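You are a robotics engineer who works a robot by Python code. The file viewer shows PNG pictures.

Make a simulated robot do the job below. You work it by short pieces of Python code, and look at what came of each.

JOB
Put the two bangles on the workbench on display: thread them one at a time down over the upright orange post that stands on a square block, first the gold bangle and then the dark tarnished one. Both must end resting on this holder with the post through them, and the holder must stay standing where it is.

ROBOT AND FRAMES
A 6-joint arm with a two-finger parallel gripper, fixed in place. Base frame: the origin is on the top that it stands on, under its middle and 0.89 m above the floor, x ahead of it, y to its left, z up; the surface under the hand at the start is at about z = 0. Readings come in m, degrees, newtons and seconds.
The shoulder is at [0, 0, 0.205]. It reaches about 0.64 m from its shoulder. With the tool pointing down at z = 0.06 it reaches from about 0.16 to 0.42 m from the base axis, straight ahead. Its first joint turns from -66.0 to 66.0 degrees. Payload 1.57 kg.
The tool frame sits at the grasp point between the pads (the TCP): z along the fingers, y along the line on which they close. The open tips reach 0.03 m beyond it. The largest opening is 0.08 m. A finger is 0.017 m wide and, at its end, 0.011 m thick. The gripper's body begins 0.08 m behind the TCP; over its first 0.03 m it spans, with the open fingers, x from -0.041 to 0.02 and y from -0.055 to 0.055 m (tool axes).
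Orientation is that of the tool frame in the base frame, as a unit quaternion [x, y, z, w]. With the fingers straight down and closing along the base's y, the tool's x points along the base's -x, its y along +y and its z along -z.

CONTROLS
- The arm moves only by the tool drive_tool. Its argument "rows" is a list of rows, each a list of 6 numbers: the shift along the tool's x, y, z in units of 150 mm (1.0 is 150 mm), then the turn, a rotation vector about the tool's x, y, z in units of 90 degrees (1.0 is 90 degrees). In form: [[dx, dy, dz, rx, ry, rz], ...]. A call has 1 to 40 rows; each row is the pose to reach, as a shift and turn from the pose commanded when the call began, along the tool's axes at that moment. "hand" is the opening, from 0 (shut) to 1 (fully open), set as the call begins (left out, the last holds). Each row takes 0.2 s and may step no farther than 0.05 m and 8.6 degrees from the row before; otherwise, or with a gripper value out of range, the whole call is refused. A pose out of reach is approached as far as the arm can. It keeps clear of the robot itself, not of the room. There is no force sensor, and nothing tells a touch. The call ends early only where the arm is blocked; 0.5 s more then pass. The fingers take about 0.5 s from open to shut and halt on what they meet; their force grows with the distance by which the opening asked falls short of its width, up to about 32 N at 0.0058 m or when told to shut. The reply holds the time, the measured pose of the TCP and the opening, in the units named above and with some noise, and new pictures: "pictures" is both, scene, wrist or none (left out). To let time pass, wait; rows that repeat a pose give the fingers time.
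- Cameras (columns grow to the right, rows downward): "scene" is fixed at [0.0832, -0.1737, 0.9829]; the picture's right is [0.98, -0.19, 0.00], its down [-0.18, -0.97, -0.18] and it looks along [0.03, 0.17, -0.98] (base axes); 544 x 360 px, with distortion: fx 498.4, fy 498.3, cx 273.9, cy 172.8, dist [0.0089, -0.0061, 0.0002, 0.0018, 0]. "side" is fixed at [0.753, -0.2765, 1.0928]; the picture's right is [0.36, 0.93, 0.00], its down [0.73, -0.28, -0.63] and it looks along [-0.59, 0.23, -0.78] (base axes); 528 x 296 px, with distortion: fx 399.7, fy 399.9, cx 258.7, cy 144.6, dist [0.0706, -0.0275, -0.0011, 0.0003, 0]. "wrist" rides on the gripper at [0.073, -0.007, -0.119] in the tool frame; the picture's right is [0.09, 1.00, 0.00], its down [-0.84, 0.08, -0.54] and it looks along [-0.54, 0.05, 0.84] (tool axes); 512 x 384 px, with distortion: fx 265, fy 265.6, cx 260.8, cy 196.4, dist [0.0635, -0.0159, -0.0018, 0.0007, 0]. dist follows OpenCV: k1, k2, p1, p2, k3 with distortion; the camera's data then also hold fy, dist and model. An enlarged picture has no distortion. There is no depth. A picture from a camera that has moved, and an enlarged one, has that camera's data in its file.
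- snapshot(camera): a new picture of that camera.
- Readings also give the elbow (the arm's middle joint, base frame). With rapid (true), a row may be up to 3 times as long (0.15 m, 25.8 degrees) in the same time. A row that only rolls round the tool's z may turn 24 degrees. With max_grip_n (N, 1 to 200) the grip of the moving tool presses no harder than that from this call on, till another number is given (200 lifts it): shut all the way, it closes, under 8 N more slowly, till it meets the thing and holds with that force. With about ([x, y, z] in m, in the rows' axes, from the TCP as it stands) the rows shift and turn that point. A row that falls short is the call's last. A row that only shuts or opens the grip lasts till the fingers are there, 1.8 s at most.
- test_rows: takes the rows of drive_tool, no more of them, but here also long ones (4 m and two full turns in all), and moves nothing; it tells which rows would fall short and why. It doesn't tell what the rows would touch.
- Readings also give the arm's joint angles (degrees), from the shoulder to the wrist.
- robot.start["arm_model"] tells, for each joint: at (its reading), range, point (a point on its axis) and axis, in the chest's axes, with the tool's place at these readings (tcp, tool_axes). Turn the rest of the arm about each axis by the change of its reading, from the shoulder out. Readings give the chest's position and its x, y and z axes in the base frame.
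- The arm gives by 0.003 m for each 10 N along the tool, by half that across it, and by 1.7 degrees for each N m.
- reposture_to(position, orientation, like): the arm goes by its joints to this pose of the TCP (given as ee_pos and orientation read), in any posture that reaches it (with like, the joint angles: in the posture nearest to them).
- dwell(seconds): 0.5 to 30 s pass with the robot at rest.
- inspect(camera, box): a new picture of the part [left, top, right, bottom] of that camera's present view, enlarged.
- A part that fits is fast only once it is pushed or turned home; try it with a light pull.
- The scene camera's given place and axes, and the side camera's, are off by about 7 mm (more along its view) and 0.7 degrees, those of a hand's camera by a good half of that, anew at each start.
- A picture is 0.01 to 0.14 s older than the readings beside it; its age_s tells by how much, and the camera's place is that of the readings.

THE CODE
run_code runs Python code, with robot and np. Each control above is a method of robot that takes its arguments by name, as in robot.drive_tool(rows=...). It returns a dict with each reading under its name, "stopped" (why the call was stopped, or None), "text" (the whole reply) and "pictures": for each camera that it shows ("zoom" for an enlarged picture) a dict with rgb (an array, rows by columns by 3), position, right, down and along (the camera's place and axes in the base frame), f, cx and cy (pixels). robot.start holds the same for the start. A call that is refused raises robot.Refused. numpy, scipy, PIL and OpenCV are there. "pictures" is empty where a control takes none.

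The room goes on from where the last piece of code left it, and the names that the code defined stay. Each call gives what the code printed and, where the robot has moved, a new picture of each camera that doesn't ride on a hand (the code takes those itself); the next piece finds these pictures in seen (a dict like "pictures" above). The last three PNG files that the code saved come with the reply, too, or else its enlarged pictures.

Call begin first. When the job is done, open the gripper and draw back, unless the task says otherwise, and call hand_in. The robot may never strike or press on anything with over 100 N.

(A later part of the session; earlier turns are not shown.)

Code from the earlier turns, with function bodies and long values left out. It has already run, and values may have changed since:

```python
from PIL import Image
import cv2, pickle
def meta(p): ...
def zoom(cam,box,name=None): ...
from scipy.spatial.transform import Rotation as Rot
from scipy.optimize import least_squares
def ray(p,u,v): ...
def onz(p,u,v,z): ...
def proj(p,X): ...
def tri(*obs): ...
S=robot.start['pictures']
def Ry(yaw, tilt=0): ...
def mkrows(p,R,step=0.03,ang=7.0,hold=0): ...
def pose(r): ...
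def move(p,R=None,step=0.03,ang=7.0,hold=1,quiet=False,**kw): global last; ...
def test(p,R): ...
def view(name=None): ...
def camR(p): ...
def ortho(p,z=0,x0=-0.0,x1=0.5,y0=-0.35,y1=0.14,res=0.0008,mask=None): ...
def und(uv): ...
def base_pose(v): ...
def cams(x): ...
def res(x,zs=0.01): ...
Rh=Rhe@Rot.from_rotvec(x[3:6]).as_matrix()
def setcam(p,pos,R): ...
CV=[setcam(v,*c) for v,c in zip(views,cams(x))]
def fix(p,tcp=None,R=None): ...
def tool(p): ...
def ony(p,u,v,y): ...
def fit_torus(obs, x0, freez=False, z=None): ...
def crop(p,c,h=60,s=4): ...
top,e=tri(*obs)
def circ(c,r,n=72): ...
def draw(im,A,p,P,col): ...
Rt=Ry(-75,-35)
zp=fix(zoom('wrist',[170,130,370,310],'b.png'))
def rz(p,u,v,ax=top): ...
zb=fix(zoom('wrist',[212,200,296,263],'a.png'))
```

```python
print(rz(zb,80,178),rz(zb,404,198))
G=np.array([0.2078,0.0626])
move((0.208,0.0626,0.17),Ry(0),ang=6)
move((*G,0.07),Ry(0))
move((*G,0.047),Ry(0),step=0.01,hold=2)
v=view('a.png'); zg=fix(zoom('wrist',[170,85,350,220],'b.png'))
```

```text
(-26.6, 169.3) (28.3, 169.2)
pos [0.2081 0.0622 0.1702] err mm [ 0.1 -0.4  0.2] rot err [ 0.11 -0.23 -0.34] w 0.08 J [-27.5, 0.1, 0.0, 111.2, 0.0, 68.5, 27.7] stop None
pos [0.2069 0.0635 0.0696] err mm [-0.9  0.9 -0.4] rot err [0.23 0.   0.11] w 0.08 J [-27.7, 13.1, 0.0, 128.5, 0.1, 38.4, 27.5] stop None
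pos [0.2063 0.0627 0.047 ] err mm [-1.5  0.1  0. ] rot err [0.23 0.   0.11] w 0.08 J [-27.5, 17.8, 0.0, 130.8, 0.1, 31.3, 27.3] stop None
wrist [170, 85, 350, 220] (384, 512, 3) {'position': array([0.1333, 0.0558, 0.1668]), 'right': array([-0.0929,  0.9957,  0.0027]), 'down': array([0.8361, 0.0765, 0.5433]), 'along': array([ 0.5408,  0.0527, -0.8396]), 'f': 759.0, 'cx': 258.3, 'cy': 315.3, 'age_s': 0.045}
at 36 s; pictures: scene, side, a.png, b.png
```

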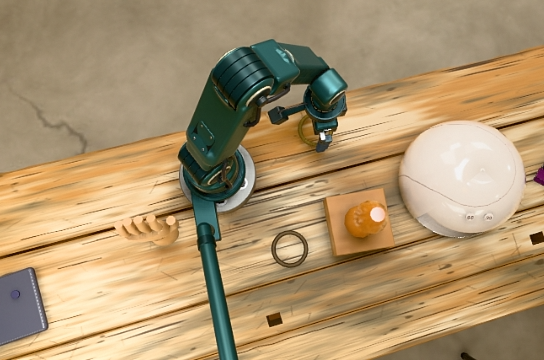

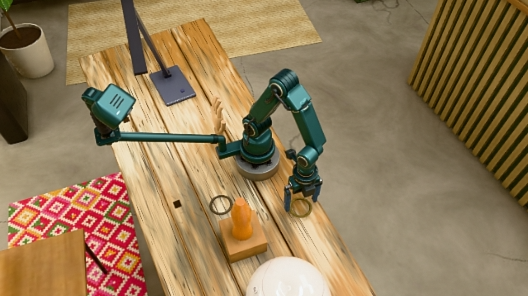

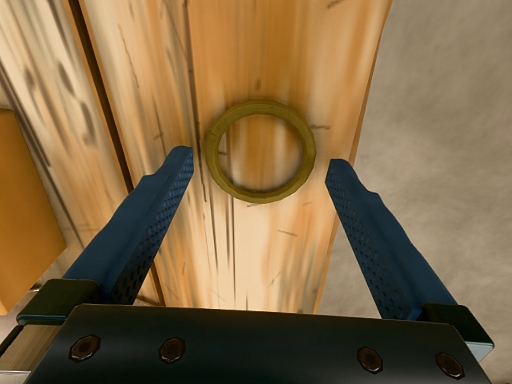

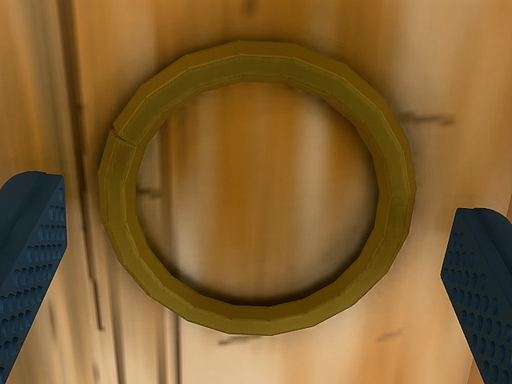

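```python
pts=[(99,190),(416,190),(255,40),(258,336),(135,195),(378,195),(255,82),(258,305)]
print(fit_torus([(zg,pts)],[0.207,0.063,0.032,0.004]))
move((*G,0.036),step=0.006,hold=1)
move((*G,0.0308),step=0.003,hold=2)
print(np.mean([robot.dwell(seconds=0.5)['ee_pos'] for _ in range(4)],0))
zg=fix(zoom('wrist',[160,90,360,240],'b.png'))
zoom('side',[278,180,332,226],'c.png');
```

```text
(array([0.2086, 0.0625, 0.0318, 0.004 ]), np.float64(0.10778715942479956))
pos [0.2076 0.062  0.0366] err mm [-0.2 -0.6  0.6] rot err [ 0.23 -0.11  0.11] w 0.08 J [-27.5, 20.4, 0.0, 131.6, 0.1, 27.9, 27.3] stop None
pos [0.2075 0.0621 0.0304] err mm [-0.3 -0.5 -0.4] rot err [0.23 0.   0.11] w 0.08 J [-27.5, 21.7, 0.0, 131.9, 0.1, 26.4, 27.3] stop None
[0.2076 0.0621 0.0306]
wrist [160, 90, 360, 240] (384, 512, 3) {'position': array([0.1328, 0.057 , 0.1498]), 'right': array([-0.0947,  0.9955,  0.0019]), 'down': array([0.8353, 0.0784, 0.5442]), 'along': array([ 0.5416,  0.0531, -0.839 ]), 'f': 684.9, 'cx': 258.1, 'cy': 271.3, 'age_s': 0.025}
side [278, 180, 332, 226] (296, 528, 3) {'position': array([ 0.753 , -0.2765,  1.0928]), 'right': array([0.357 , 0.9341, 0.    ]), 'down': array([ 0.7252, -0.2772, -0.6303]), 'along': array([-0.5887,  0.225 , -0.7764]), 'f': 2580.3, 'cx': -34.1, 'cy': -227.8, 'age_s': 0.041}
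at 40 s; pictures: scene, side, b.png, c.png
```

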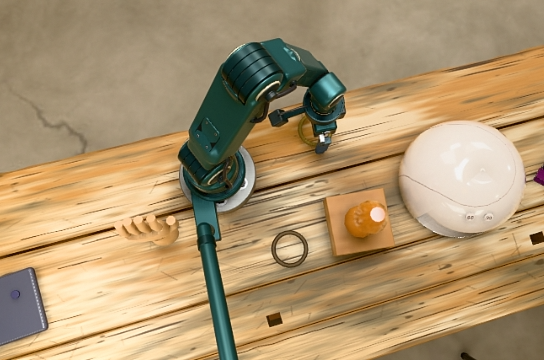

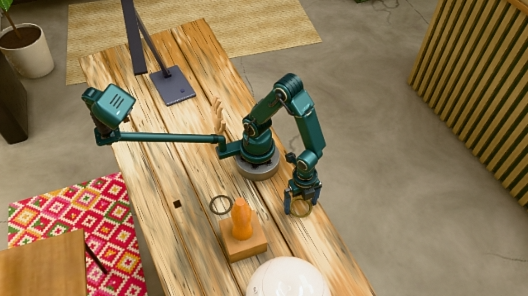

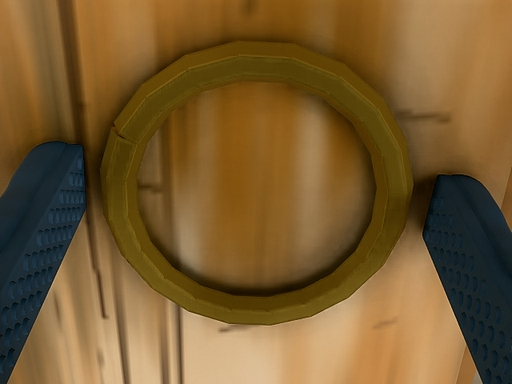

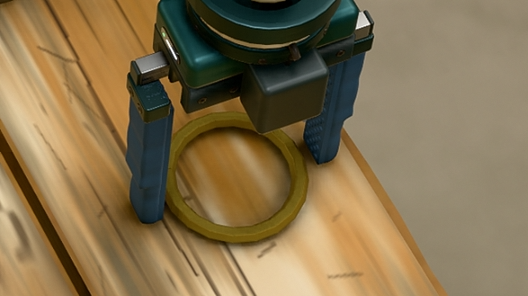

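```python
move((0.2083,0.0626,0.0299),step=0.003,hold=1)
r=robot.drive_tool(rows=[[0]*6]*6,hand=0.0,max_grip_n=14);print(r['text'])
zg=fix(zoom('wrist',[160,90,360,240],'a.png'))
move((0.2083,0.0626,0.05),step=0.005,hold=1)
zg=fix(zoom('wrist',[160,90,360,240],'b.png'))
zoom('side',[278,175,332,226],'c.png');
```

```text
pos [0.2082 0.0625 0.0304] err mm [-0.1 -0.1  0.5] rot err [ 0.11 -0.11  0.11] w 0.08 J [-27.4, 21.9, 0.0, 131.6, 0.0, 26.4, 27.2] stop None
time_s: 42.4
ee_pos: [0.2083, 0.0625, 0.0304]
orientation: [0.0, 1.0, 0.001, 0.0]
width: 0.0671
joint angles: [-27.4, 22.0, 0.0, 131.6, 0.0, 26.4, 27.3]
elbow: [0.0939, 0.0483, 0.4087]
joints allow a turn about the tool's z of: [140.0, -200.0]
chest position: [0.0006, 0.0001, 0.2051]
chest axes: [[1.0, 0.0, 0.0], [0.0, 1.0, 0.0], [0.0, 0.0, 1.0]]
wrist [160, 90, 360, 240] (384, 512, 3) {'position': array([0.135 , 0.0552, 0.1496]), 'right': array([-0.0926,  0.9957,  0.    ]), 'down': array([0.8361, 0.0777, 0.543 ]), 'along': array([ 0.5407,  0.0503, -0.8397]), 'f': 684.9, 'cx': 258.1, 'cy': 271.3, 'age_s': 0.03}
pos [0.2083 0.0625 0.0506] err mm [ 0.  -0.1  0.6] rot err [ 0.11 -0.11  0.  ] w 0.0671 J [-27.5, 17.2, 0.0, 130.3, 0.0, 32.4, 27.5] stop None
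wrist [160, 90, 360, 240] (384, 512, 3) {'position': array([0.1348, 0.0562, 0.17  ]), 'right': array([-0.0915,  0.9958,  0.0003]), 'down': array([0.8361, 0.0767, 0.5432]), 'along': array([ 0.541 ,  0.05  , -0.8396]), 'f': 684.9, 'cx': 258.1, 'cy': 271.3, 'age_s': 0.053}
side [278, 175, 332, 226] (296, 528, 3) {'position': array([ 0.753 , -0.2765,  1.0928]), 'right': array([0.357 , 0.9341, 0.    ]), 'down': array([ 0.7252, -0.2772, -0.6303]), 'along': array([-0.5887,  0.225 , -0.7764]), 'f': 2329.7, 'cx': -5.2, 'cy': -176.9, 'age_s': 0.036}
at 44 s; pictures: scene, side, a.png, b.png, c.png
```

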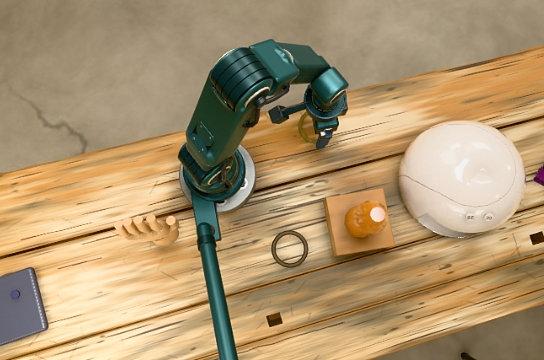

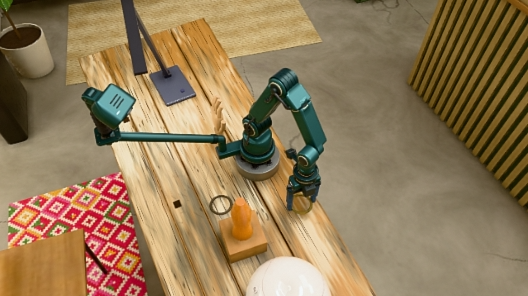

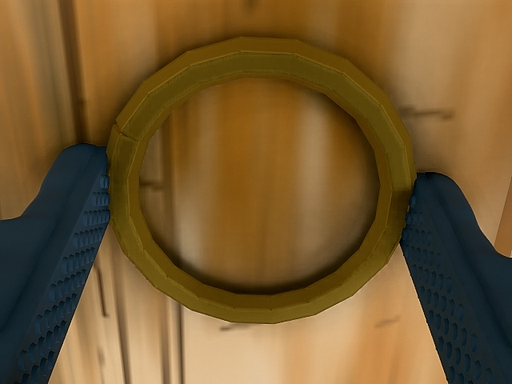

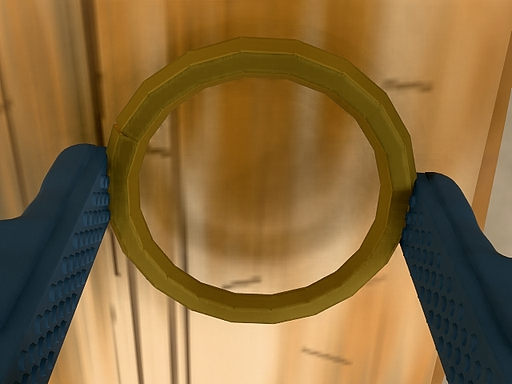

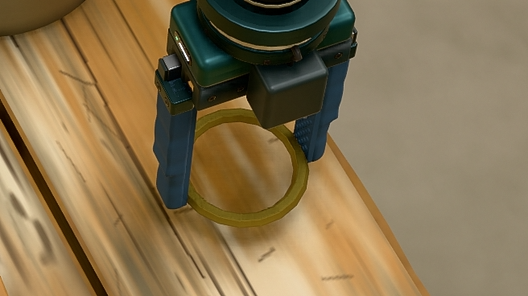

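```python
pts=[(107,190),(416,185),(255,37),(260,324),(140,190),(379,188),(255,77),(260,294)]
def fit_held(p,pts):
    c=tool(p);a,e=fit_torus([(c,pts)],[0,0,0.0318,0.0041],z=0.026);return a,e
print(fit_held(zg,pts))
move((0.2083,0.0626,0.275),step=0.02,hold=1)
z=fix(zoom('wrist',[160,90,360,240],'a.png'))
move((top[0],top[1],0.275),step=0.015,hold=2)
v=view('b.png')
zo=fix(zoom('wrist',[160,90,360,240],'c.png'))
```

```text
(array([0.0004, 0.0006, 0.0318, 0.0039]), np.float64(0.22889927666433182))
pos [0.2077 0.0624 0.2763] err mm [-0.6 -0.2  1.3] rot err [ 0.11 -0.11  0.  ] w 0.0671 J [-27.5, 1.1, 0.0, 78.4, 0.0, 100.4, 27.5] stop None
wrist [160, 90, 360, 240] (384, 512, 3) {'position': array([0.1334, 0.056 , 0.3945]), 'right': array([-0.0935,  0.9956, -0.0004]), 'down': array([0.8357, 0.0787, 0.5436]), 'along': array([ 0.5413,  0.0506, -0.8393]), 'f': 684.9, 'cx': 258.1, 'cy': 271.3, 'age_s': 0.033}
pos [ 0.2462 -0.1393  0.2741] err mm [-0.9 -1.4 -0.9] rot err [ 0.11 -0.11  0.  ] w 0.0671 J [21.1, 20.9, 0.0, 51.8, 0.0, 107.3, -21.1] stop None
wrist [160, 90, 360, 240] (384, 512, 3) {'position': array([ 0.1726, -0.1449,  0.394 ]), 'right': array([-0.0923,  0.9958, -0.001 ]), 'down': array([0.8372, 0.0782, 0.5414]), 'along': array([ 0.5392,  0.0492, -0.8408]), 'f': 684.9, 'cx': 258.1, 'cy': 271.3, 'age_s': 0.028}
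at 51 s; pictures: scene, side, a.png, b.png, c.png
```

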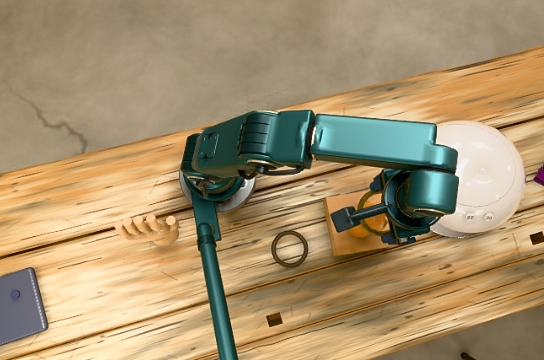

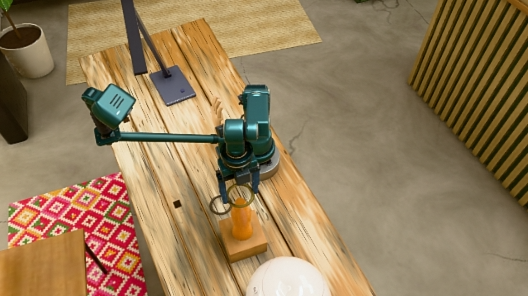

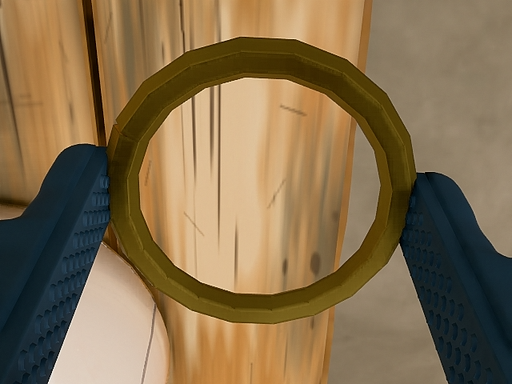

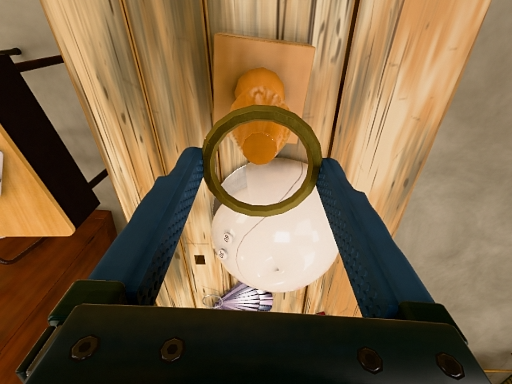

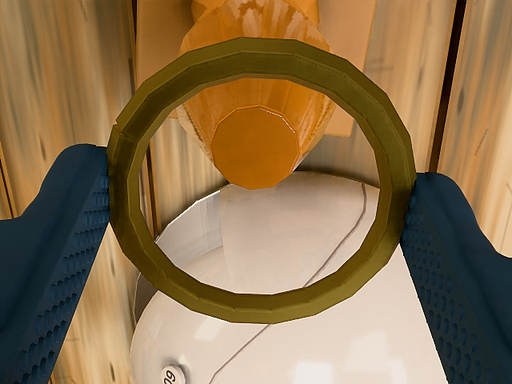

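```python
print(onz(zo,255.5,147,0.2202))
move((top[0]+0.0004,top[1]-0.0004,0.246),step=0.008,hold=3)
zo=fix(zoom('wrist',[160,90,360,240],'a.png'))
print(proj(zo,top), proj(tool(zo),[0.0004,0.0006,0.026]))
```

```text
[ 0.2465 -0.1386  0.2202]
pos [ 0.2474 -0.137   0.2443] err mm [-0.1  1.3 -1.7] rot err [ 0.11 -0.11  0.  ] w 0.0671 J [21.0, 17.6, 0.0, 65.8, 0.0, 96.6, -21.1] stop None
wrist [160, 90, 360, 240] (384, 512, 3) {'position': array([ 0.1725, -0.1442,  0.3655]), 'right': array([-0.0918,  0.9958, -0.0002]), 'down': array([0.8363, 0.0772, 0.5427]), 'along': array([ 0.5405,  0.0496, -0.8399]), 'f': 684.9, 'cx': 258.1, 'cy': 271.3, 'age_s': 0.041}
[[259.6657 196.9699]] [[260.5229 196.639 ]]
at 52 s; pictures: scene, side, a.png
```

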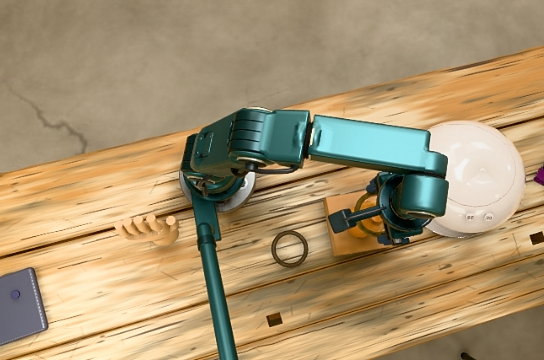

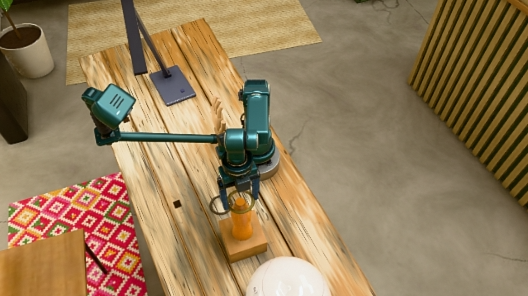

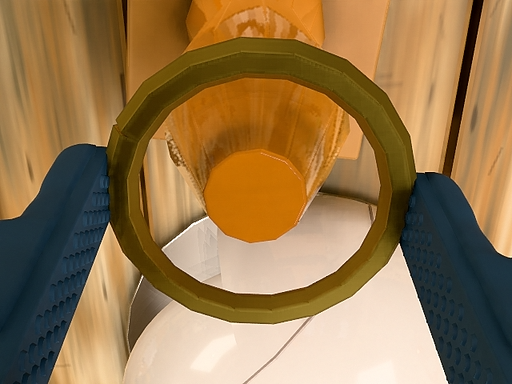

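```python
print(onz(zo,255,195.5,0.2202))
PX,PY=0.2473,-0.1394
move((PX,PY,0.211),step=0.006,hold=3)
zo=fix(zoom('wrist',[160,90,360,290],'a.png'))
print(proj(zo,top))
zoom('side',[210,170,275,250],'b.png');
```

```text
[ 0.2468 -0.139   0.2202]
pos [ 0.2464 -0.1405  0.2107] err mm [-0.9 -1.1 -0.3] rot err [0.11 0.   0.  ] w 0.0671 J [21.5, 16.3, 0.0, 78.0, 0.0, 85.6, -21.5] stop None
wrist [160, 90, 360, 290] (384, 512, 3) {'position': array([ 0.1729, -0.1473,  0.331 ]), 'right': array([-0.0926,  0.9957,  0.0006]), 'down': array([0.8362, 0.0775, 0.5429]), 'along': array([ 0.5406,  0.0508, -0.8398]), 'f': 514.5, 'cx': 257.5, 'cy': 203.7, 'age_s': 0.05}
[[263.3866 211.7035]]
side [210, 170, 275, 250] (296, 528, 3) {'position': array([ 0.753 , -0.2765,  1.0928]), 'right': array([0.357 , 0.9341, 0.    ]), 'down': array([ 0.7252, -0.2772, -0.6303]), 'along': array([-0.5887,  0.225 , -0.7764]), 'f': 1488.9, 'cx': 324.3, 'cy': -94.8, 'age_s': 0.032}
at 54 s; pictures: scene, side, a.png, b.png
```

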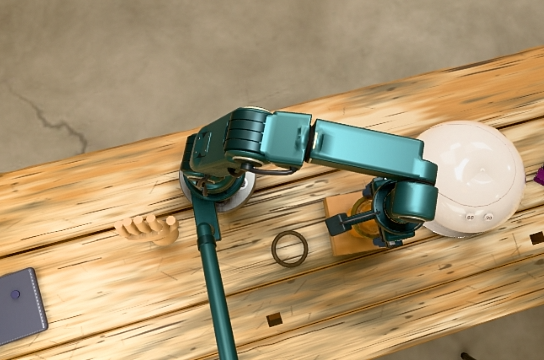

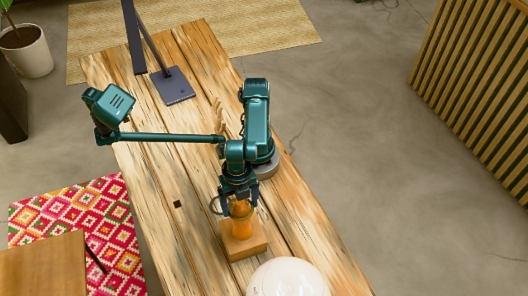

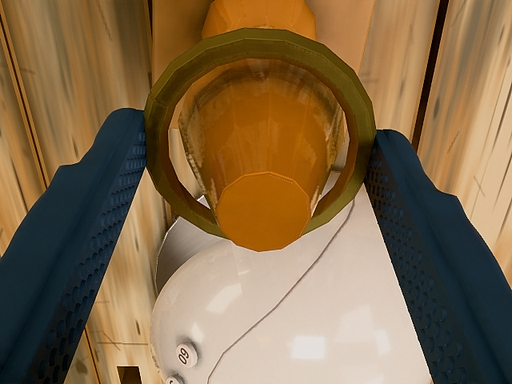

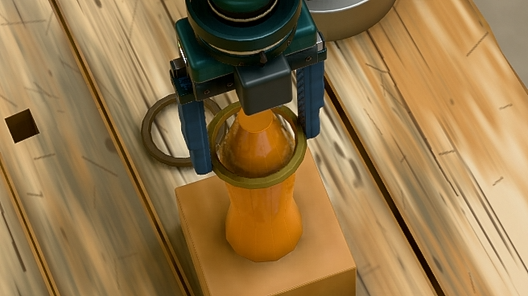

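```python
PX,PY=0.2474,-0.1387
ims=[]
for zt in (0.204,0.200,0.197):
    move((PX,PY,zt),step=0.003,hold=2)
    r=robot.inspect(camera='wrist',box=[170,95,355,265]);zo=fix(r['pictures']['zoom']);ims.append(zo['rgb']);print(proj(zo,top))
for n,i in zip('abc',ims):Image.fromarray(i).save(n+'.png')
```

```text
pos [ 0.2476 -0.1392  0.2042] err mm [ 0.2 -0.5  0.2] rot err [ 0.11 -0.11  0.  ] w 0.0671 J [21.2, 16.2, 0.0, 80.1, 0.0, 83.7, -21.3] stop None
[[256.2467 256.1075]]
pos [ 0.2477 -0.1378  0.203 ] err mm [0.3 0.9 3. ] rot err [ 0.   -0.23  0.  ] w 0.0671 J [21.2, 16.2, 0.0, 80.5, 0.0, 83.2, -21.2] stop None
[[256.4019 267.8326]]
pos [ 0.2484 -0.1385  0.2007] err mm [1.  0.2 3.7] rot err [ 0.11 -0.23 -0.23] w 0.067 J [21.2, 16.1, 0.0, 81.2, 0.1, 82.4, -21.0] stop None
[[256.5242 277.0686]]
at 57 s; pictures: scene, side, a.png, b.png, c.png
```

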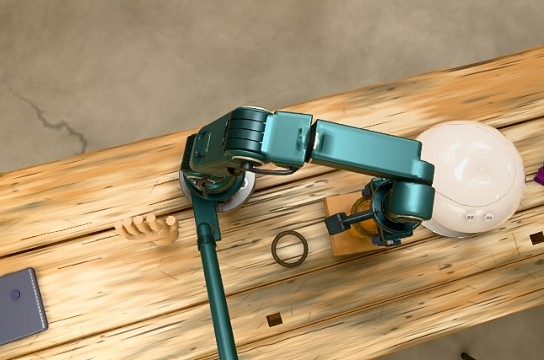

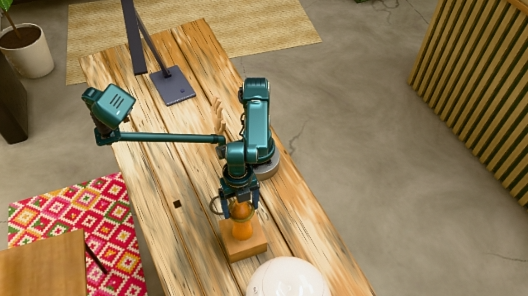

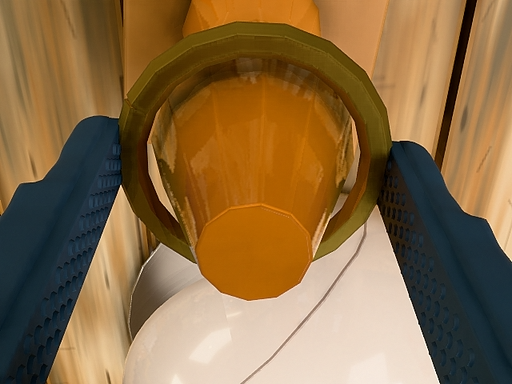

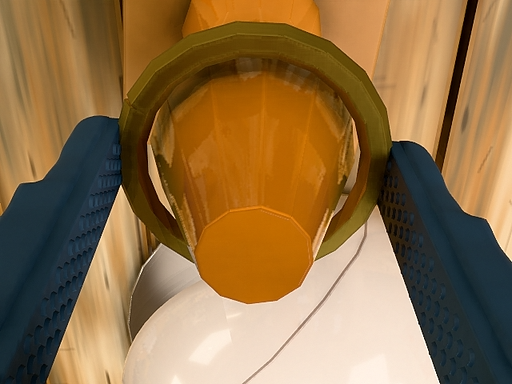

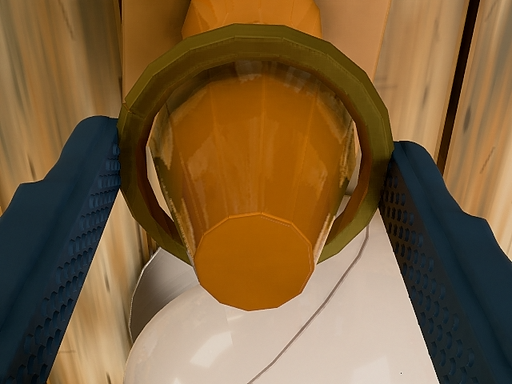

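```python
move((PX,PY,0.2015),step=0.003,hold=2)
r=robot.drive_tool(rows=[[0]*6]*5,hand=1.0);print(r['width'],r['ee_pos'])
zo=fix(zoom('wrist',[170,95,355,265],'a.png'))
move((PX,PY,0.225),step=0.006,hold=0)
move((PX,PY,0.28),step=0.015,hold=1)
zo=fix(zoom('wrist',[180,20,340,180],'b.png'))
zoom('side',[210,180,275,265],'c.png');
```

```text
pos [ 0.2486 -0.1385  0.2012] err mm [ 1.2  0.2 -0.3] rot err [ 0.    0.11 -0.11] w 0.0669 J [21.1, 16.5, 0.0, 80.6, 0.0, 83.0, -21.0] stop None
0.0799 [0.2483, -0.1396, 0.202]
wrist [170, 95, 355, 265] (384, 512, 3) {'position': array([ 0.1739, -0.1458,  0.3212]), 'right': array([-0.0904,  0.996 ,  0.0013]), 'down': array([0.8377, 0.0753, 0.5409]), 'along': array([ 0.5386,  0.05  , -0.8411]), 'f': 604.4, 'cx': 252.3, 'cy': 228.3, 'age_s': 0.04}
pos [ 0.2479 -0.1395  0.2238] err mm [ 0.5 -0.8 -1.2] rot err [ 0.    0.11 -0.11] w 0.0799 J [21.1, 16.7, 0.0, 73.4, 0.0, 90.0, -21.0] stop None
pos [ 0.2477 -0.1391  0.2789] err mm [ 0.3 -0.4 -1.1] rot err [ 0.    0.11 -0.11] w 0.0799 J [21.1, 22.1, 0.0, 48.2, 0.0, 109.8, -21.0] stop None
wrist [180, 20, 340, 180] (384, 512, 3) {'position': array([ 0.1736, -0.1467,  0.399 ]), 'right': array([-0.0912,  0.9959, -0.0002]), 'down': array([0.8383, 0.0769, 0.5398]), 'along': array([ 0.5376,  0.0491, -0.8417]), 'f': 656.1, 'cx': 258.0, 'cy': 424.0, 'age_s': 0.052}
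side [210, 180, 275, 265] (296, 528, 3) {'position': array([ 0.753 , -0.2765,  1.0928]), 'right': array([0.357 , 0.9341, 0.    ]), 'down': array([ 0.7252, -0.2772, -0.6303]), 'along': array([-0.5887,  0.225 , -0.7764]), 'f': 1403.3, 'cx': 320.8, 'cy': -124.2, 'age_s': 0.034}
at 62 s; pictures: scene, side, a.png, b.png, c.png
```

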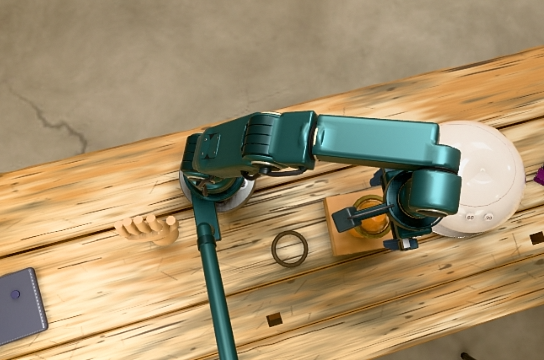

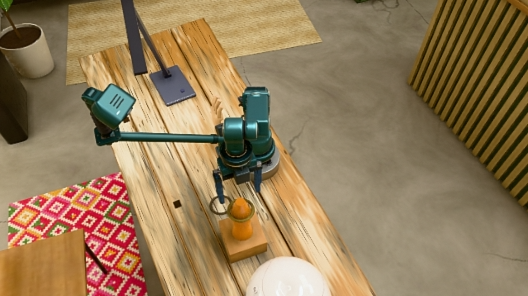

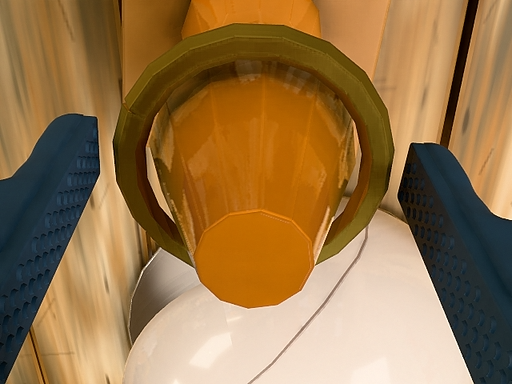

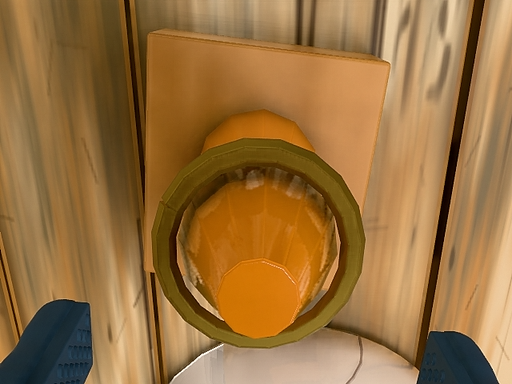

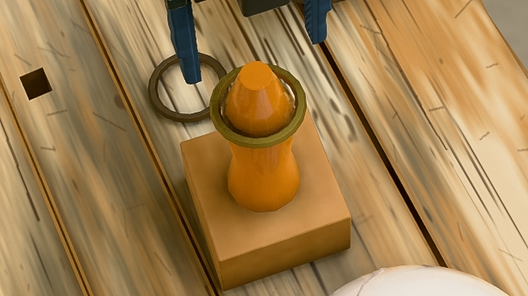

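```python
print(onz(CV[3],198,39.5,0.004),onz(CV[5],151,110,0.004))
print('mast foot',tri((S['scene'],207,238),(S['side'],219,140)))
print('bracket',tri((S['scene'],212,236),(S['side'],222,153)))
for yaw in (0,15,-20):
    test((0.116,-0.157,0.03),Ry(yaw))
move((0.15,-0.15,0.28),Ry(0),step=0.02)
move((0.125,-0.155,0.2),Ry(0),step=0.02)
v=view('a.png')
```

```text
[ 0.1105 -0.1631  0.004 ] [ 0.1105 -0.1623  0.004 ]
mast foot (array([-0.0176, -0.1131,  0.1558]), [0.0017, 0.0017])
bracket (array([-0.0164, -0.1077,  0.0907]), [0.0006, 0.0006])
every row is in reach
every row is in reach
every row is in reach
pos [ 0.1496 -0.149   0.279 ] err mm [-0.4  1.  -1. ] rot err [ 0.11  0.   -0.11] w 0.0799 J [34.1, 0.1, 0.0, 78.4, 0.1, 101.5, -33.9] stop None
pos [ 0.1246 -0.1562  0.2011] err mm [-0.4 -1.2  1.1] rot err [ 0.11  0.   -0.23] w 0.0799 J [39.5, -5.4, 0.0, 107.9, 0.0, 77.5, -39.4] stop None
at 65 s; pictures: scene, side, a.png
```

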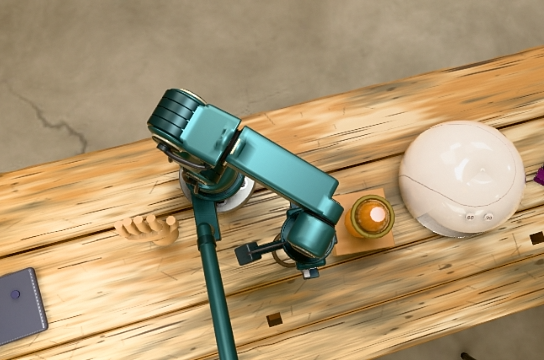

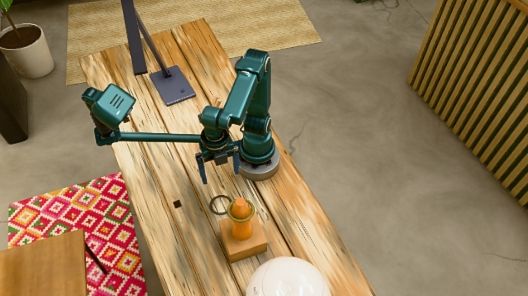

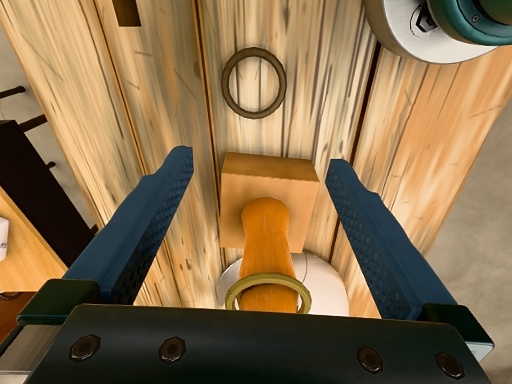

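```python
def plane(p,a,b):
    o,d1=ray(p,*a);_,d2=ray(p,*b);n=np.cross(d1,d2);n/=np.linalg.norm(n);return n,n@o
n1,c1=plane(S['scene'],(208,250),(228,355));n2,c2=plane(S['side'],(210,139),(115,136))
for z in (0.15,0.2,0.25,0.3,0.35,0.4,0.5):
    print(np.linalg.solve([n1,n2,[0,0,1]],[c1,c2,z]))
zd=fix(zoom('wrist',[200,40,306,124],'a.png'))
zoom('scene',[170,200,370,330],'b.png');zoom('side',[150,90,290,230],'c.png');
```

```text
[-0.021  -0.1003  0.15  ]
[-0.0127 -0.1859  0.2   ]
[-0.0043 -0.2716  0.25  ]
[ 0.0041 -0.3572  0.3   ]
[ 0.0124 -0.4428  0.35  ]
[ 0.0208 -0.5284  0.4   ]
[ 0.0375 -0.6996  0.5   ]
wrist [200, 40, 306, 124] (384, 512, 3) {'position': array([ 0.0523, -0.1613,  0.3198]), 'right': array([-0.0911,  0.9959,  0.0003]), 'down': array([0.8379, 0.0765, 0.5405]), 'along': array([ 0.5382,  0.0494, -0.8414]), 'f': 1255.0, 'cx': 292.5, 'cy': 722.8, 'age_s': 0.028}
scene [170, 200, 370, 330] (358, 544, 3) {'position': array([ 0.0832, -0.1737,  0.9829]), 'right': array([ 0.9826, -0.1857,  0.    ]), 'down': array([-0.1828, -0.9672, -0.1765]), 'along': array([ 0.0328,  0.1734, -0.9843]), 'f': 1356.0, 'cx': 282.9, 'cy': -71.7, 'age_s': 0.051}
side [150, 90, 290, 230] (296, 528, 3) {'position': array([ 0.753 , -0.2765,  1.0928]), 'right': array([0.357 , 0.9341, 0.    ]), 'down': array([ 0.7252, -0.2772, -0.6303]), 'along': array([-0.5887,  0.225 , -0.7764]), 'f': 848.4, 'cx': 345.6, 'cy': 115.5, 'age_s': 0.043}
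at 65 s; pictures: a.png, b.png, c.png
```

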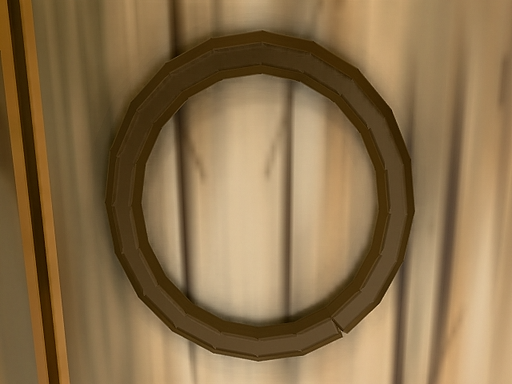

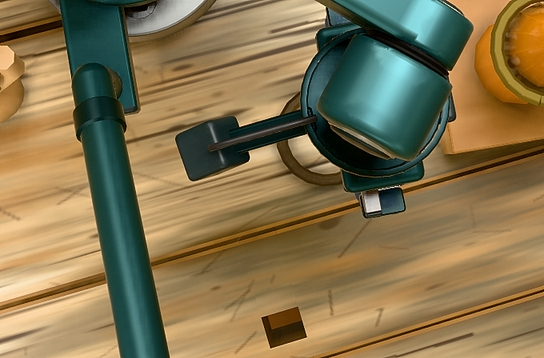

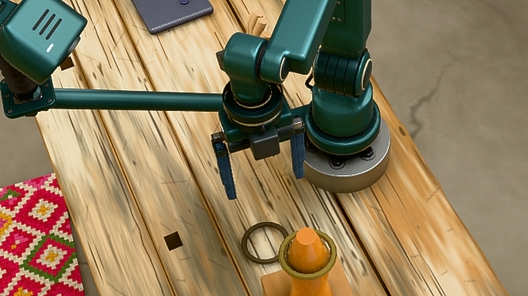

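```python
pts=[(106,200),(414,200),(262,31),(260,361),(143,200),(378,200),(262,73),(260,324)]
a,e=fit_torus([(zd,pts)],[0.11,-0.163,0.032,0.004]);print(a,e)
D=a[:2].copy();RD=Ry(55)
test((*D,0.03),RD)
move((*D,0.2),RD,step=0.02,ang=7)
move((*D,0.1),RD,step=0.02)
move((*D,0.05),RD,step=0.01,hold=2)
v=view('a.png'); zd=fix(zoom('wrist',[170,85,350,220],'b.png'))
```

```text
[ 0.1114 -0.1634  0.0318  0.0042] 0.10366207696494541
every row is in reach
pos [ 0.1115 -0.1637  0.2003] err mm [ 0.1 -0.3  0.3] rot err [ 0.2   0.11 -0.23] w 0.0799 J [44.1, -5.8, 0.0, 108.3, 0.1, 77.6, -99.1] stop None
pos [ 0.112  -0.1635  0.0996] err mm [ 0.6 -0.1 -0.4] rot err [ 0.1   0.05 -0.23] w 0.0799 J [44.0, 3.7, 0.0, 129.6, 0.1, 46.8, -98.9] stop None
pos [ 0.1111 -0.1636  0.0505] err mm [-0.3 -0.2  0.5] rot err [ 0.1   0.05 -0.23] w 0.0799 J [43.9, 13.7, 0.0, 136.3, 0.1, 30.1, -98.8] stop None
wrist [170, 85, 350, 220] (384, 512, 3) {'position': array([ 0.0741, -0.2278,  0.1698]), 'right': array([-0.8678,  0.4969,  0.0017]), 'down': array([0.4179, 0.7279, 0.5437]), 'along': array([ 0.269 ,  0.4724, -0.8393]), 'f': 759.0, 'cx': 258.3, 'cy': 315.3, 'age_s': 0.036}
at 71 s; pictures: scene, side, a.png, b.png
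```

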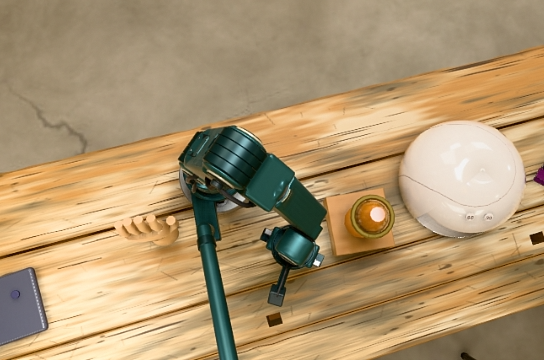

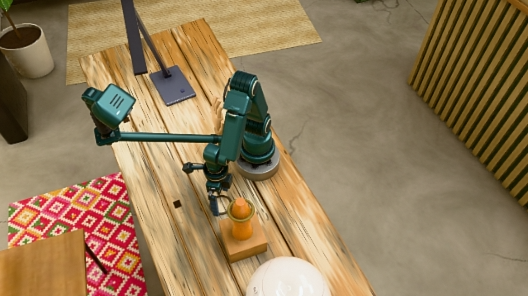

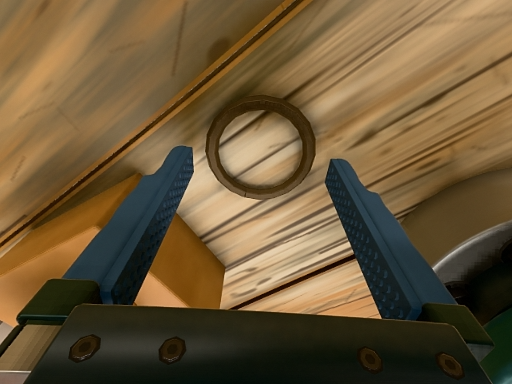

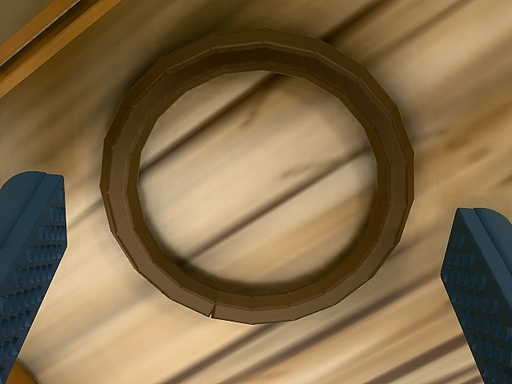

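```python
pts=[(100,185),(414,180),(262,29),(258,324),(137,185),(378,180),(258,70),(258,293)]
a,e=fit_torus([(zd,pts)],[0.11,-0.163,0.032,0.004]);print(a,e)
D=a[:2].copy()
move((*D,0.036),step=0.006,hold=1)
move((*D,0.0301),step=0.003,hold=2)
zd=fix(zoom('wrist',[160,90,360,240],'a.png'))
```

```text
[ 0.1111 -0.1641  0.0318  0.004 ] 0.06702541820731747
pos [ 0.1107 -0.164   0.0363] err mm [-0.4  0.1  0.3] rot err [ 0.1   0.05 -0.23] w 0.0799 J [44.3, 17.4, 0.0, 137.1, 0.2, 25.6, -99.3] stop None
pos [ 0.1109 -0.1646  0.0323] err mm [-0.2 -0.5  2.2] rot err [ 0.1   0.05 -0.23] w 0.0799 J [44.3, 18.9, 0.0, 137.5, 0.2, 23.8, -99.3] stop None
wrist [160, 90, 360, 240] (384, 512, 3) {'position': array([ 0.0746, -0.2285,  0.1508]), 'right': array([-0.8674,  0.4976, -0.    ]), 'down': array([0.4176, 0.728 , 0.5437]), 'along': array([ 0.2706,  0.4716, -0.8393]), 'f': 684.9, 'cx': 258.1, 'cy': 271.3, 'age_s': 0.036}
at 73 s; pictures: scene, side, a.png
```

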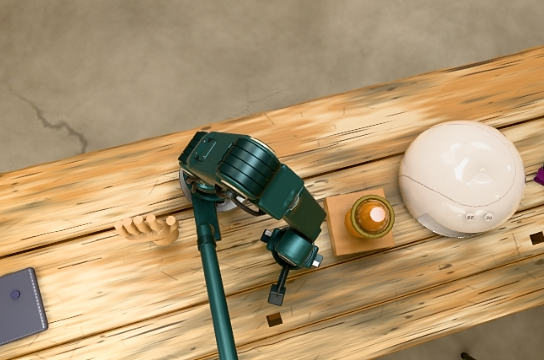

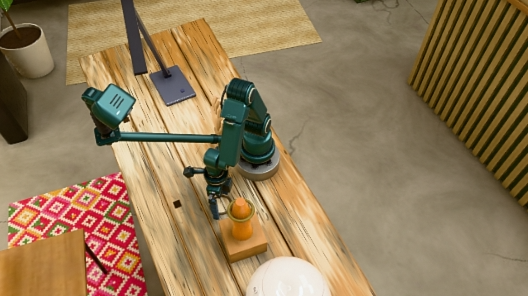

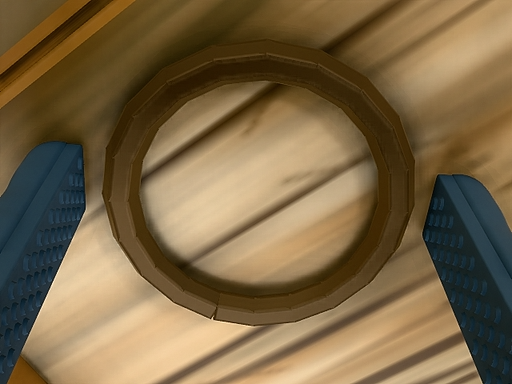

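```python
zz=np.mean([robot.dwell(seconds=0.5)['ee_pos'] for _ in range(4)],0);print(zz)
if zz[2]>0.0312: move((*D,0.0296),step=0.003,hold=2)
r=robot.drive_tool(rows=[[0]*6]*6,hand=0.0,max_grip_n=14);print(r['width'],r['ee_pos'])
zd=fix(zoom('wrist',[160,90,360,240],'a.png'))
move((*D,0.052),step=0.005,hold=1)
zd=fix(zoom('wrist',[160,90,360,240],'b.png'))
```

```text
[ 0.1109 -0.1647  0.0323]
pos [ 0.111  -0.1647  0.0318] err mm [-0.1 -0.6  2.2] rot err [ 0.    0.   -0.23] w 0.0799 J [44.3, 19.0, 0.0, 137.5, 0.2, 23.5, -99.3] stop None
0.0667 [0.111, -0.1647, 0.0318]
wrist [160, 90, 360, 240] (384, 512, 3) {'position': array([ 0.0746, -0.2285,  0.1503]), 'right': array([-0.8675,  0.4975, -0.0014]), 'down': array([0.417 , 0.7288, 0.5431]), 'along': array([ 0.2713,  0.4705, -0.8397]), 'f': 684.9, 'cx': 258.1, 'cy': 271.3, 'age_s': 0.024}
pos [ 0.11   -0.1639  0.0519] err mm [-1.1  0.2 -0.1] rot err [ 0.    0.   -0.08] w 0.0673 J [44.3, 13.4, 0.0, 135.9, 0.1, 30.7, -99.2] stop None
wrist [160, 90, 360, 240] (384, 512, 3) {'position': array([ 0.0736, -0.2289,  0.1707]), 'right': array([-0.8664,  0.4992,  0.0001]), 'down': array([0.4196, 0.7282, 0.5419]), 'along': array([ 0.2705,  0.4695, -0.8405]), 'f': 684.9, 'cx': 258.1, 'cy': 271.3, 'age_s': 0.034}
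at 79 s; pictures: scene, side, a.png, b.png
```

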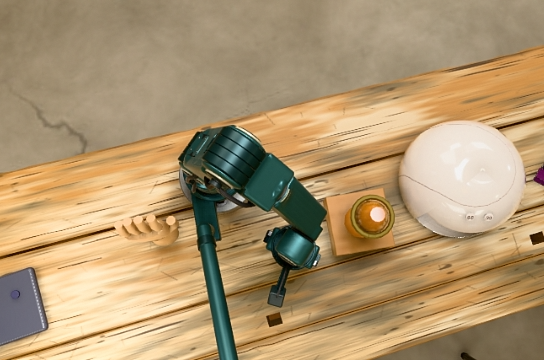

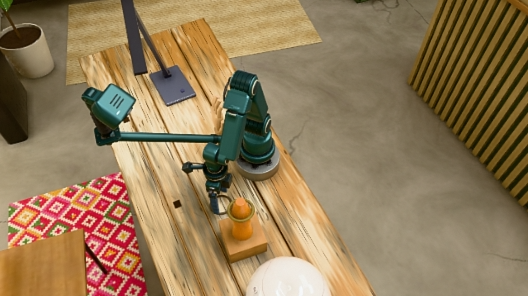

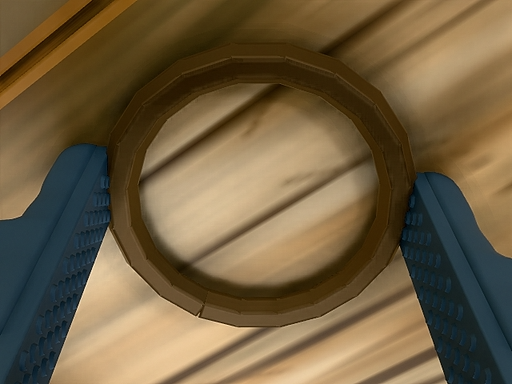

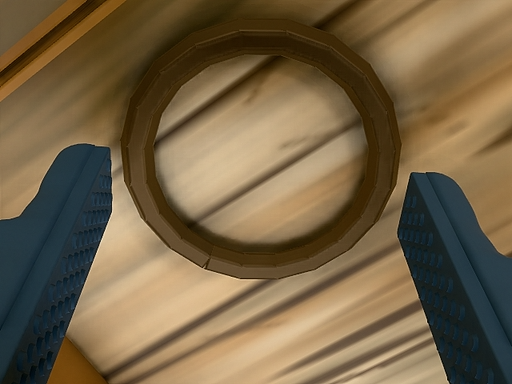

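```python
AM=robot.start['arm_model']
def fk(J):
    T=np.eye(4)
    for k in range(7):
        ax=np.array(AM['axis'][k]);
        if np.linalg.norm(ax)<0.1: continue
        Rk=Rot.from_rotvec(ax/np.linalg.norm(ax)*np.radians(J[k]-AM['at'][k])).as_matrix();pt=np.array(AM['point'][k])
        A=np.eye(4);A[:3,:3]=Rk;A[:3,3]=pt-Rk@pt;T=T@A
    return (T@np.r_[AM['tcp'],1])[:3]+[0,0,0.205]
print(fk([-27.4,22.0,0,131.6,0,26.4,27.3]),fk([44.3,19.0,0,137.5,0.2,23.5,-99.3]))
r=robot.drive_tool(rows=[[0]*6]*4,hand=1.0);print(r['width'])
zd=fix(zoom('wrist',[170,85,350,220],'a.png'))
```

```text
[0.2083 0.0625 0.0299] [ 0.1112 -0.1646  0.03  ]
0.08
wrist [170, 85, 350, 220] (384, 512, 3) {'position': array([ 0.0736, -0.2289,  0.1706]), 'right': array([-0.8665,  0.4991,  0.0004]), 'down': array([0.4197, 0.7281, 0.542 ]), 'along': array([ 0.2703,  0.4697, -0.8404]), 'f': 759.0, 'cx': 258.3, 'cy': 315.3, 'age_s': 0.053}
at 82 s; pictures: scene, side, a.png
```

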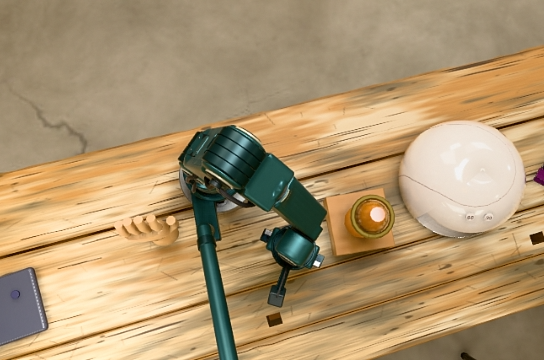

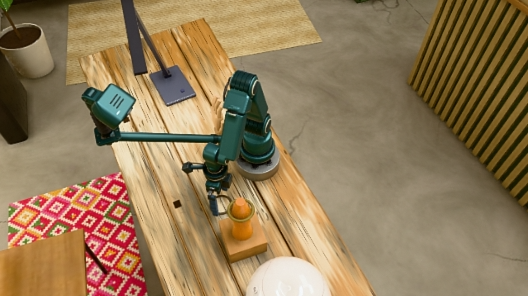

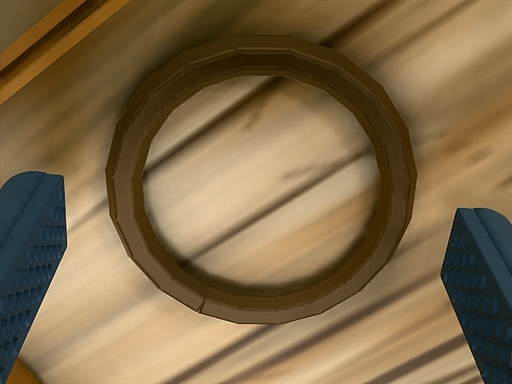

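```python
pts=[(106,185),(417,180),(262,34),(262,324),(143,185),(381,180),(262,75),(262,295)]
a,e=fit_torus([(zd,pts)],[0.11,-0.163,0.032,0.004]);print(a,e)
D=a[:2].copy()
def zimg():
    return robot.inspect(camera='wrist',box=[160,90,360,240])['pictures']['zoom']
def dz(p,q):
    # camera descent between two zoom pictures, from table flow
    g=[cv2.cvtColor(k['rgb'],cv2.COLOR_RGB2GRAY) for k in(p,q)]
    m=np.zeros_like(g[0]);m[15:370,110:400]=255;m[15:130,15:500]=255
    f=cv2.goodFeaturesToTrack(g[0],200,0.02,8,mask=m)
    f2,st,_=cv2.calcOpticalFlowPyrLK(g[0],g[1],f,None,winSize=(25,25))
    f=f[st[:,0]==1,0];f2=f2[st[:,0]==1,0]
    P=np.array([onz(p,*u,0.003) for u in f])
    s=least_squares(lambda t:(proj(p,P-t)-f2).ravel(),np.zeros(3),x_scale=0.001,loss='soft_l1',f_scale=0.3)
    return s.x*1000
move((*D,0.036),step=0.006,hold=1)
move((*D,0.031),step=0.003,hold=2);prev=fix(zimg());print(fk(last['joint angles']))
for zt in (0.030,0.029,0.028,0.027,0.026):
    move((*D,zt),step=0.003,hold=3,quiet=True);cur=fix(zimg());d=dz(prev,cur);f_=fk(last['joint angles'])
    print(zt,f_,last['ee_pos'],d);prev=cur
    if f_[2]-zt>0.0009: break
Image.fromarray(cur['rgb']).save('a.png')
```

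```text
[ 0.1107 -0.163   0.0319  0.0041] 0.14457415315611621
pos [ 0.1104 -0.1615  0.0355] err mm [-0.3  1.5 -0.5] rot err [ 0.1   0.05 -0.23] w 0.08 J [43.9, 17.1, 0.0, 137.8, 0.1, 25.1, -98.8] stop None
pos [ 0.1093 -0.1631  0.0314] err mm [-1.4 -0.1  0.4] rot err [ 0.05 -0.1  -0.13] w 0.08 J [44.2, 18.6, 0.0, 138.0, 0.1, 23.5, -99.2] stop None
[ 0.1099 -0.1631  0.0305]
0.03 [ 0.1105 -0.1632  0.0301] [0.1094, -0.1633, 0.0309] [ 0.0119 -0.2559 -0.5359]
0.029 [ 0.1105 -0.1633  0.0302] [0.1094, -0.1633, 0.0309] [-0.0579 -0.02    0.015 ]
at 86 s; pictures: scene, side, a.png
```

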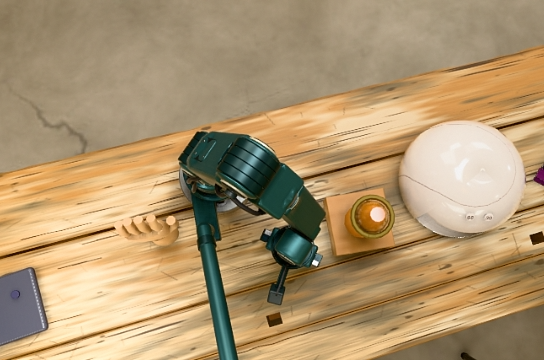

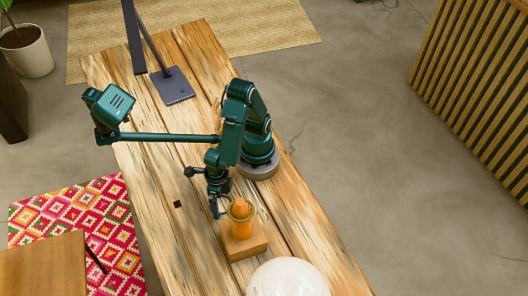

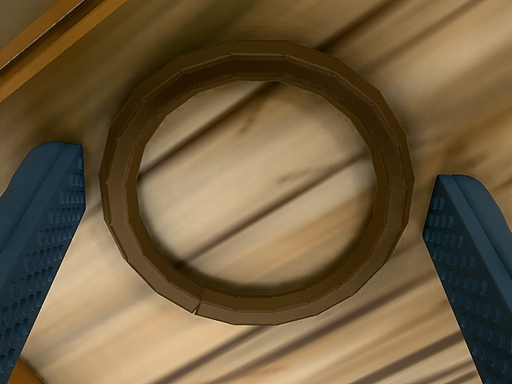

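```python
move((*D,0.0304),step=0.003,hold=2);print(fk(last['joint angles']))
r=robot.drive_tool(rows=[[0]*6]*8,hand=0.0,max_grip_n=20);print(r['width'],fk(r['joint angles']))
ims=[zimg()['rgb']]
for zt in (0.0315,0.033,0.036):
    move((*D,zt),step=0.001,hold=2);print(fk(last['joint angles']));ims.append(zimg()['rgb'])
Image.fromarray(np.vstack([np.hstack(ims[:2]),np.hstack(ims[2:])])).save('a.png')
```

```text
pos [ 0.1093 -0.1633  0.0309] err mm [-1.4 -0.3  0.5] rot err [ 0.05 -0.1  -0.13] w 0.08 J [44.2, 18.7, 0.0, 138.0, 0.1, 23.3, -99.1] stop None
[ 0.1102 -0.1634  0.0301]
0.0665 [ 0.1102 -0.1634  0.0301]
pos [ 0.1094 -0.1634  0.0319] err mm [-1.3 -0.4  0.4] rot err [ 0.05 -0.1  -0.13] w 0.0665 J [44.2, 18.5, 0.0, 137.9, 0.1, 23.6, -99.2] stop None
[ 0.1104 -0.1635  0.031 ]
pos [ 0.1105 -0.1628  0.0332] err mm [-0.2  0.2  0.2] rot err [ 0.05 -0.1  -0.13] w 0.0665 J [44.2, 17.9, 0.0, 137.9, 0.1, 24.2, -99.1] stop None
[ 0.11   -0.1632  0.033 ]
pos [ 0.11   -0.1633  0.0352] err mm [-0.7 -0.3 -0.8] rot err [-0.05 -0.15 -0.13] w 0.0665 J [44.2, 17.3, 0.0, 137.7, 0.1, 24.9, -99.1] stop None
[ 0.1104 -0.1635  0.0354]
at 92 s; pictures: scene, side, a.png
```

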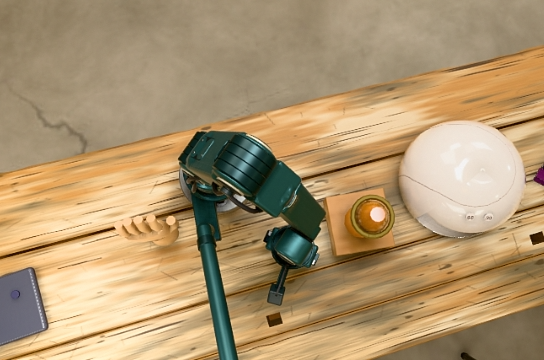

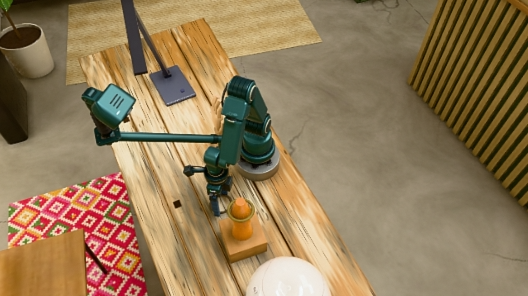

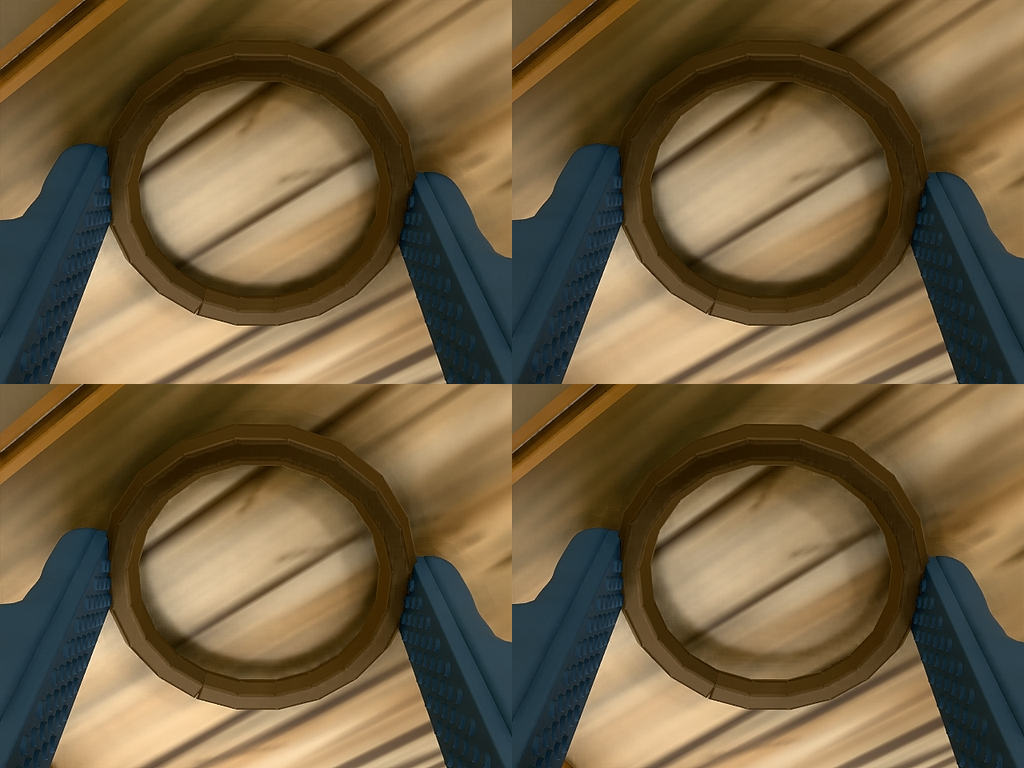

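```python
move((*D,0.052),step=0.004,hold=1)
a1=zimg();r=robot.dwell(seconds=4);print(r['width']);a2=zimg()
Image.fromarray(np.hstack([a1['rgb'],a2['rgb']])).save('a.png')
```

```text
pos [ 0.1121 -0.163   0.0519] err mm [ 1.4  0.  -0.1] rot err [ 0.05 -0.1  -0.13] w 0.0665 J [44.0, 13.2, 0.0, 136.2, 0.1, 30.6, -98.9] stop None
0.0665
at 97 s; pictures: scene, side, a.png
```

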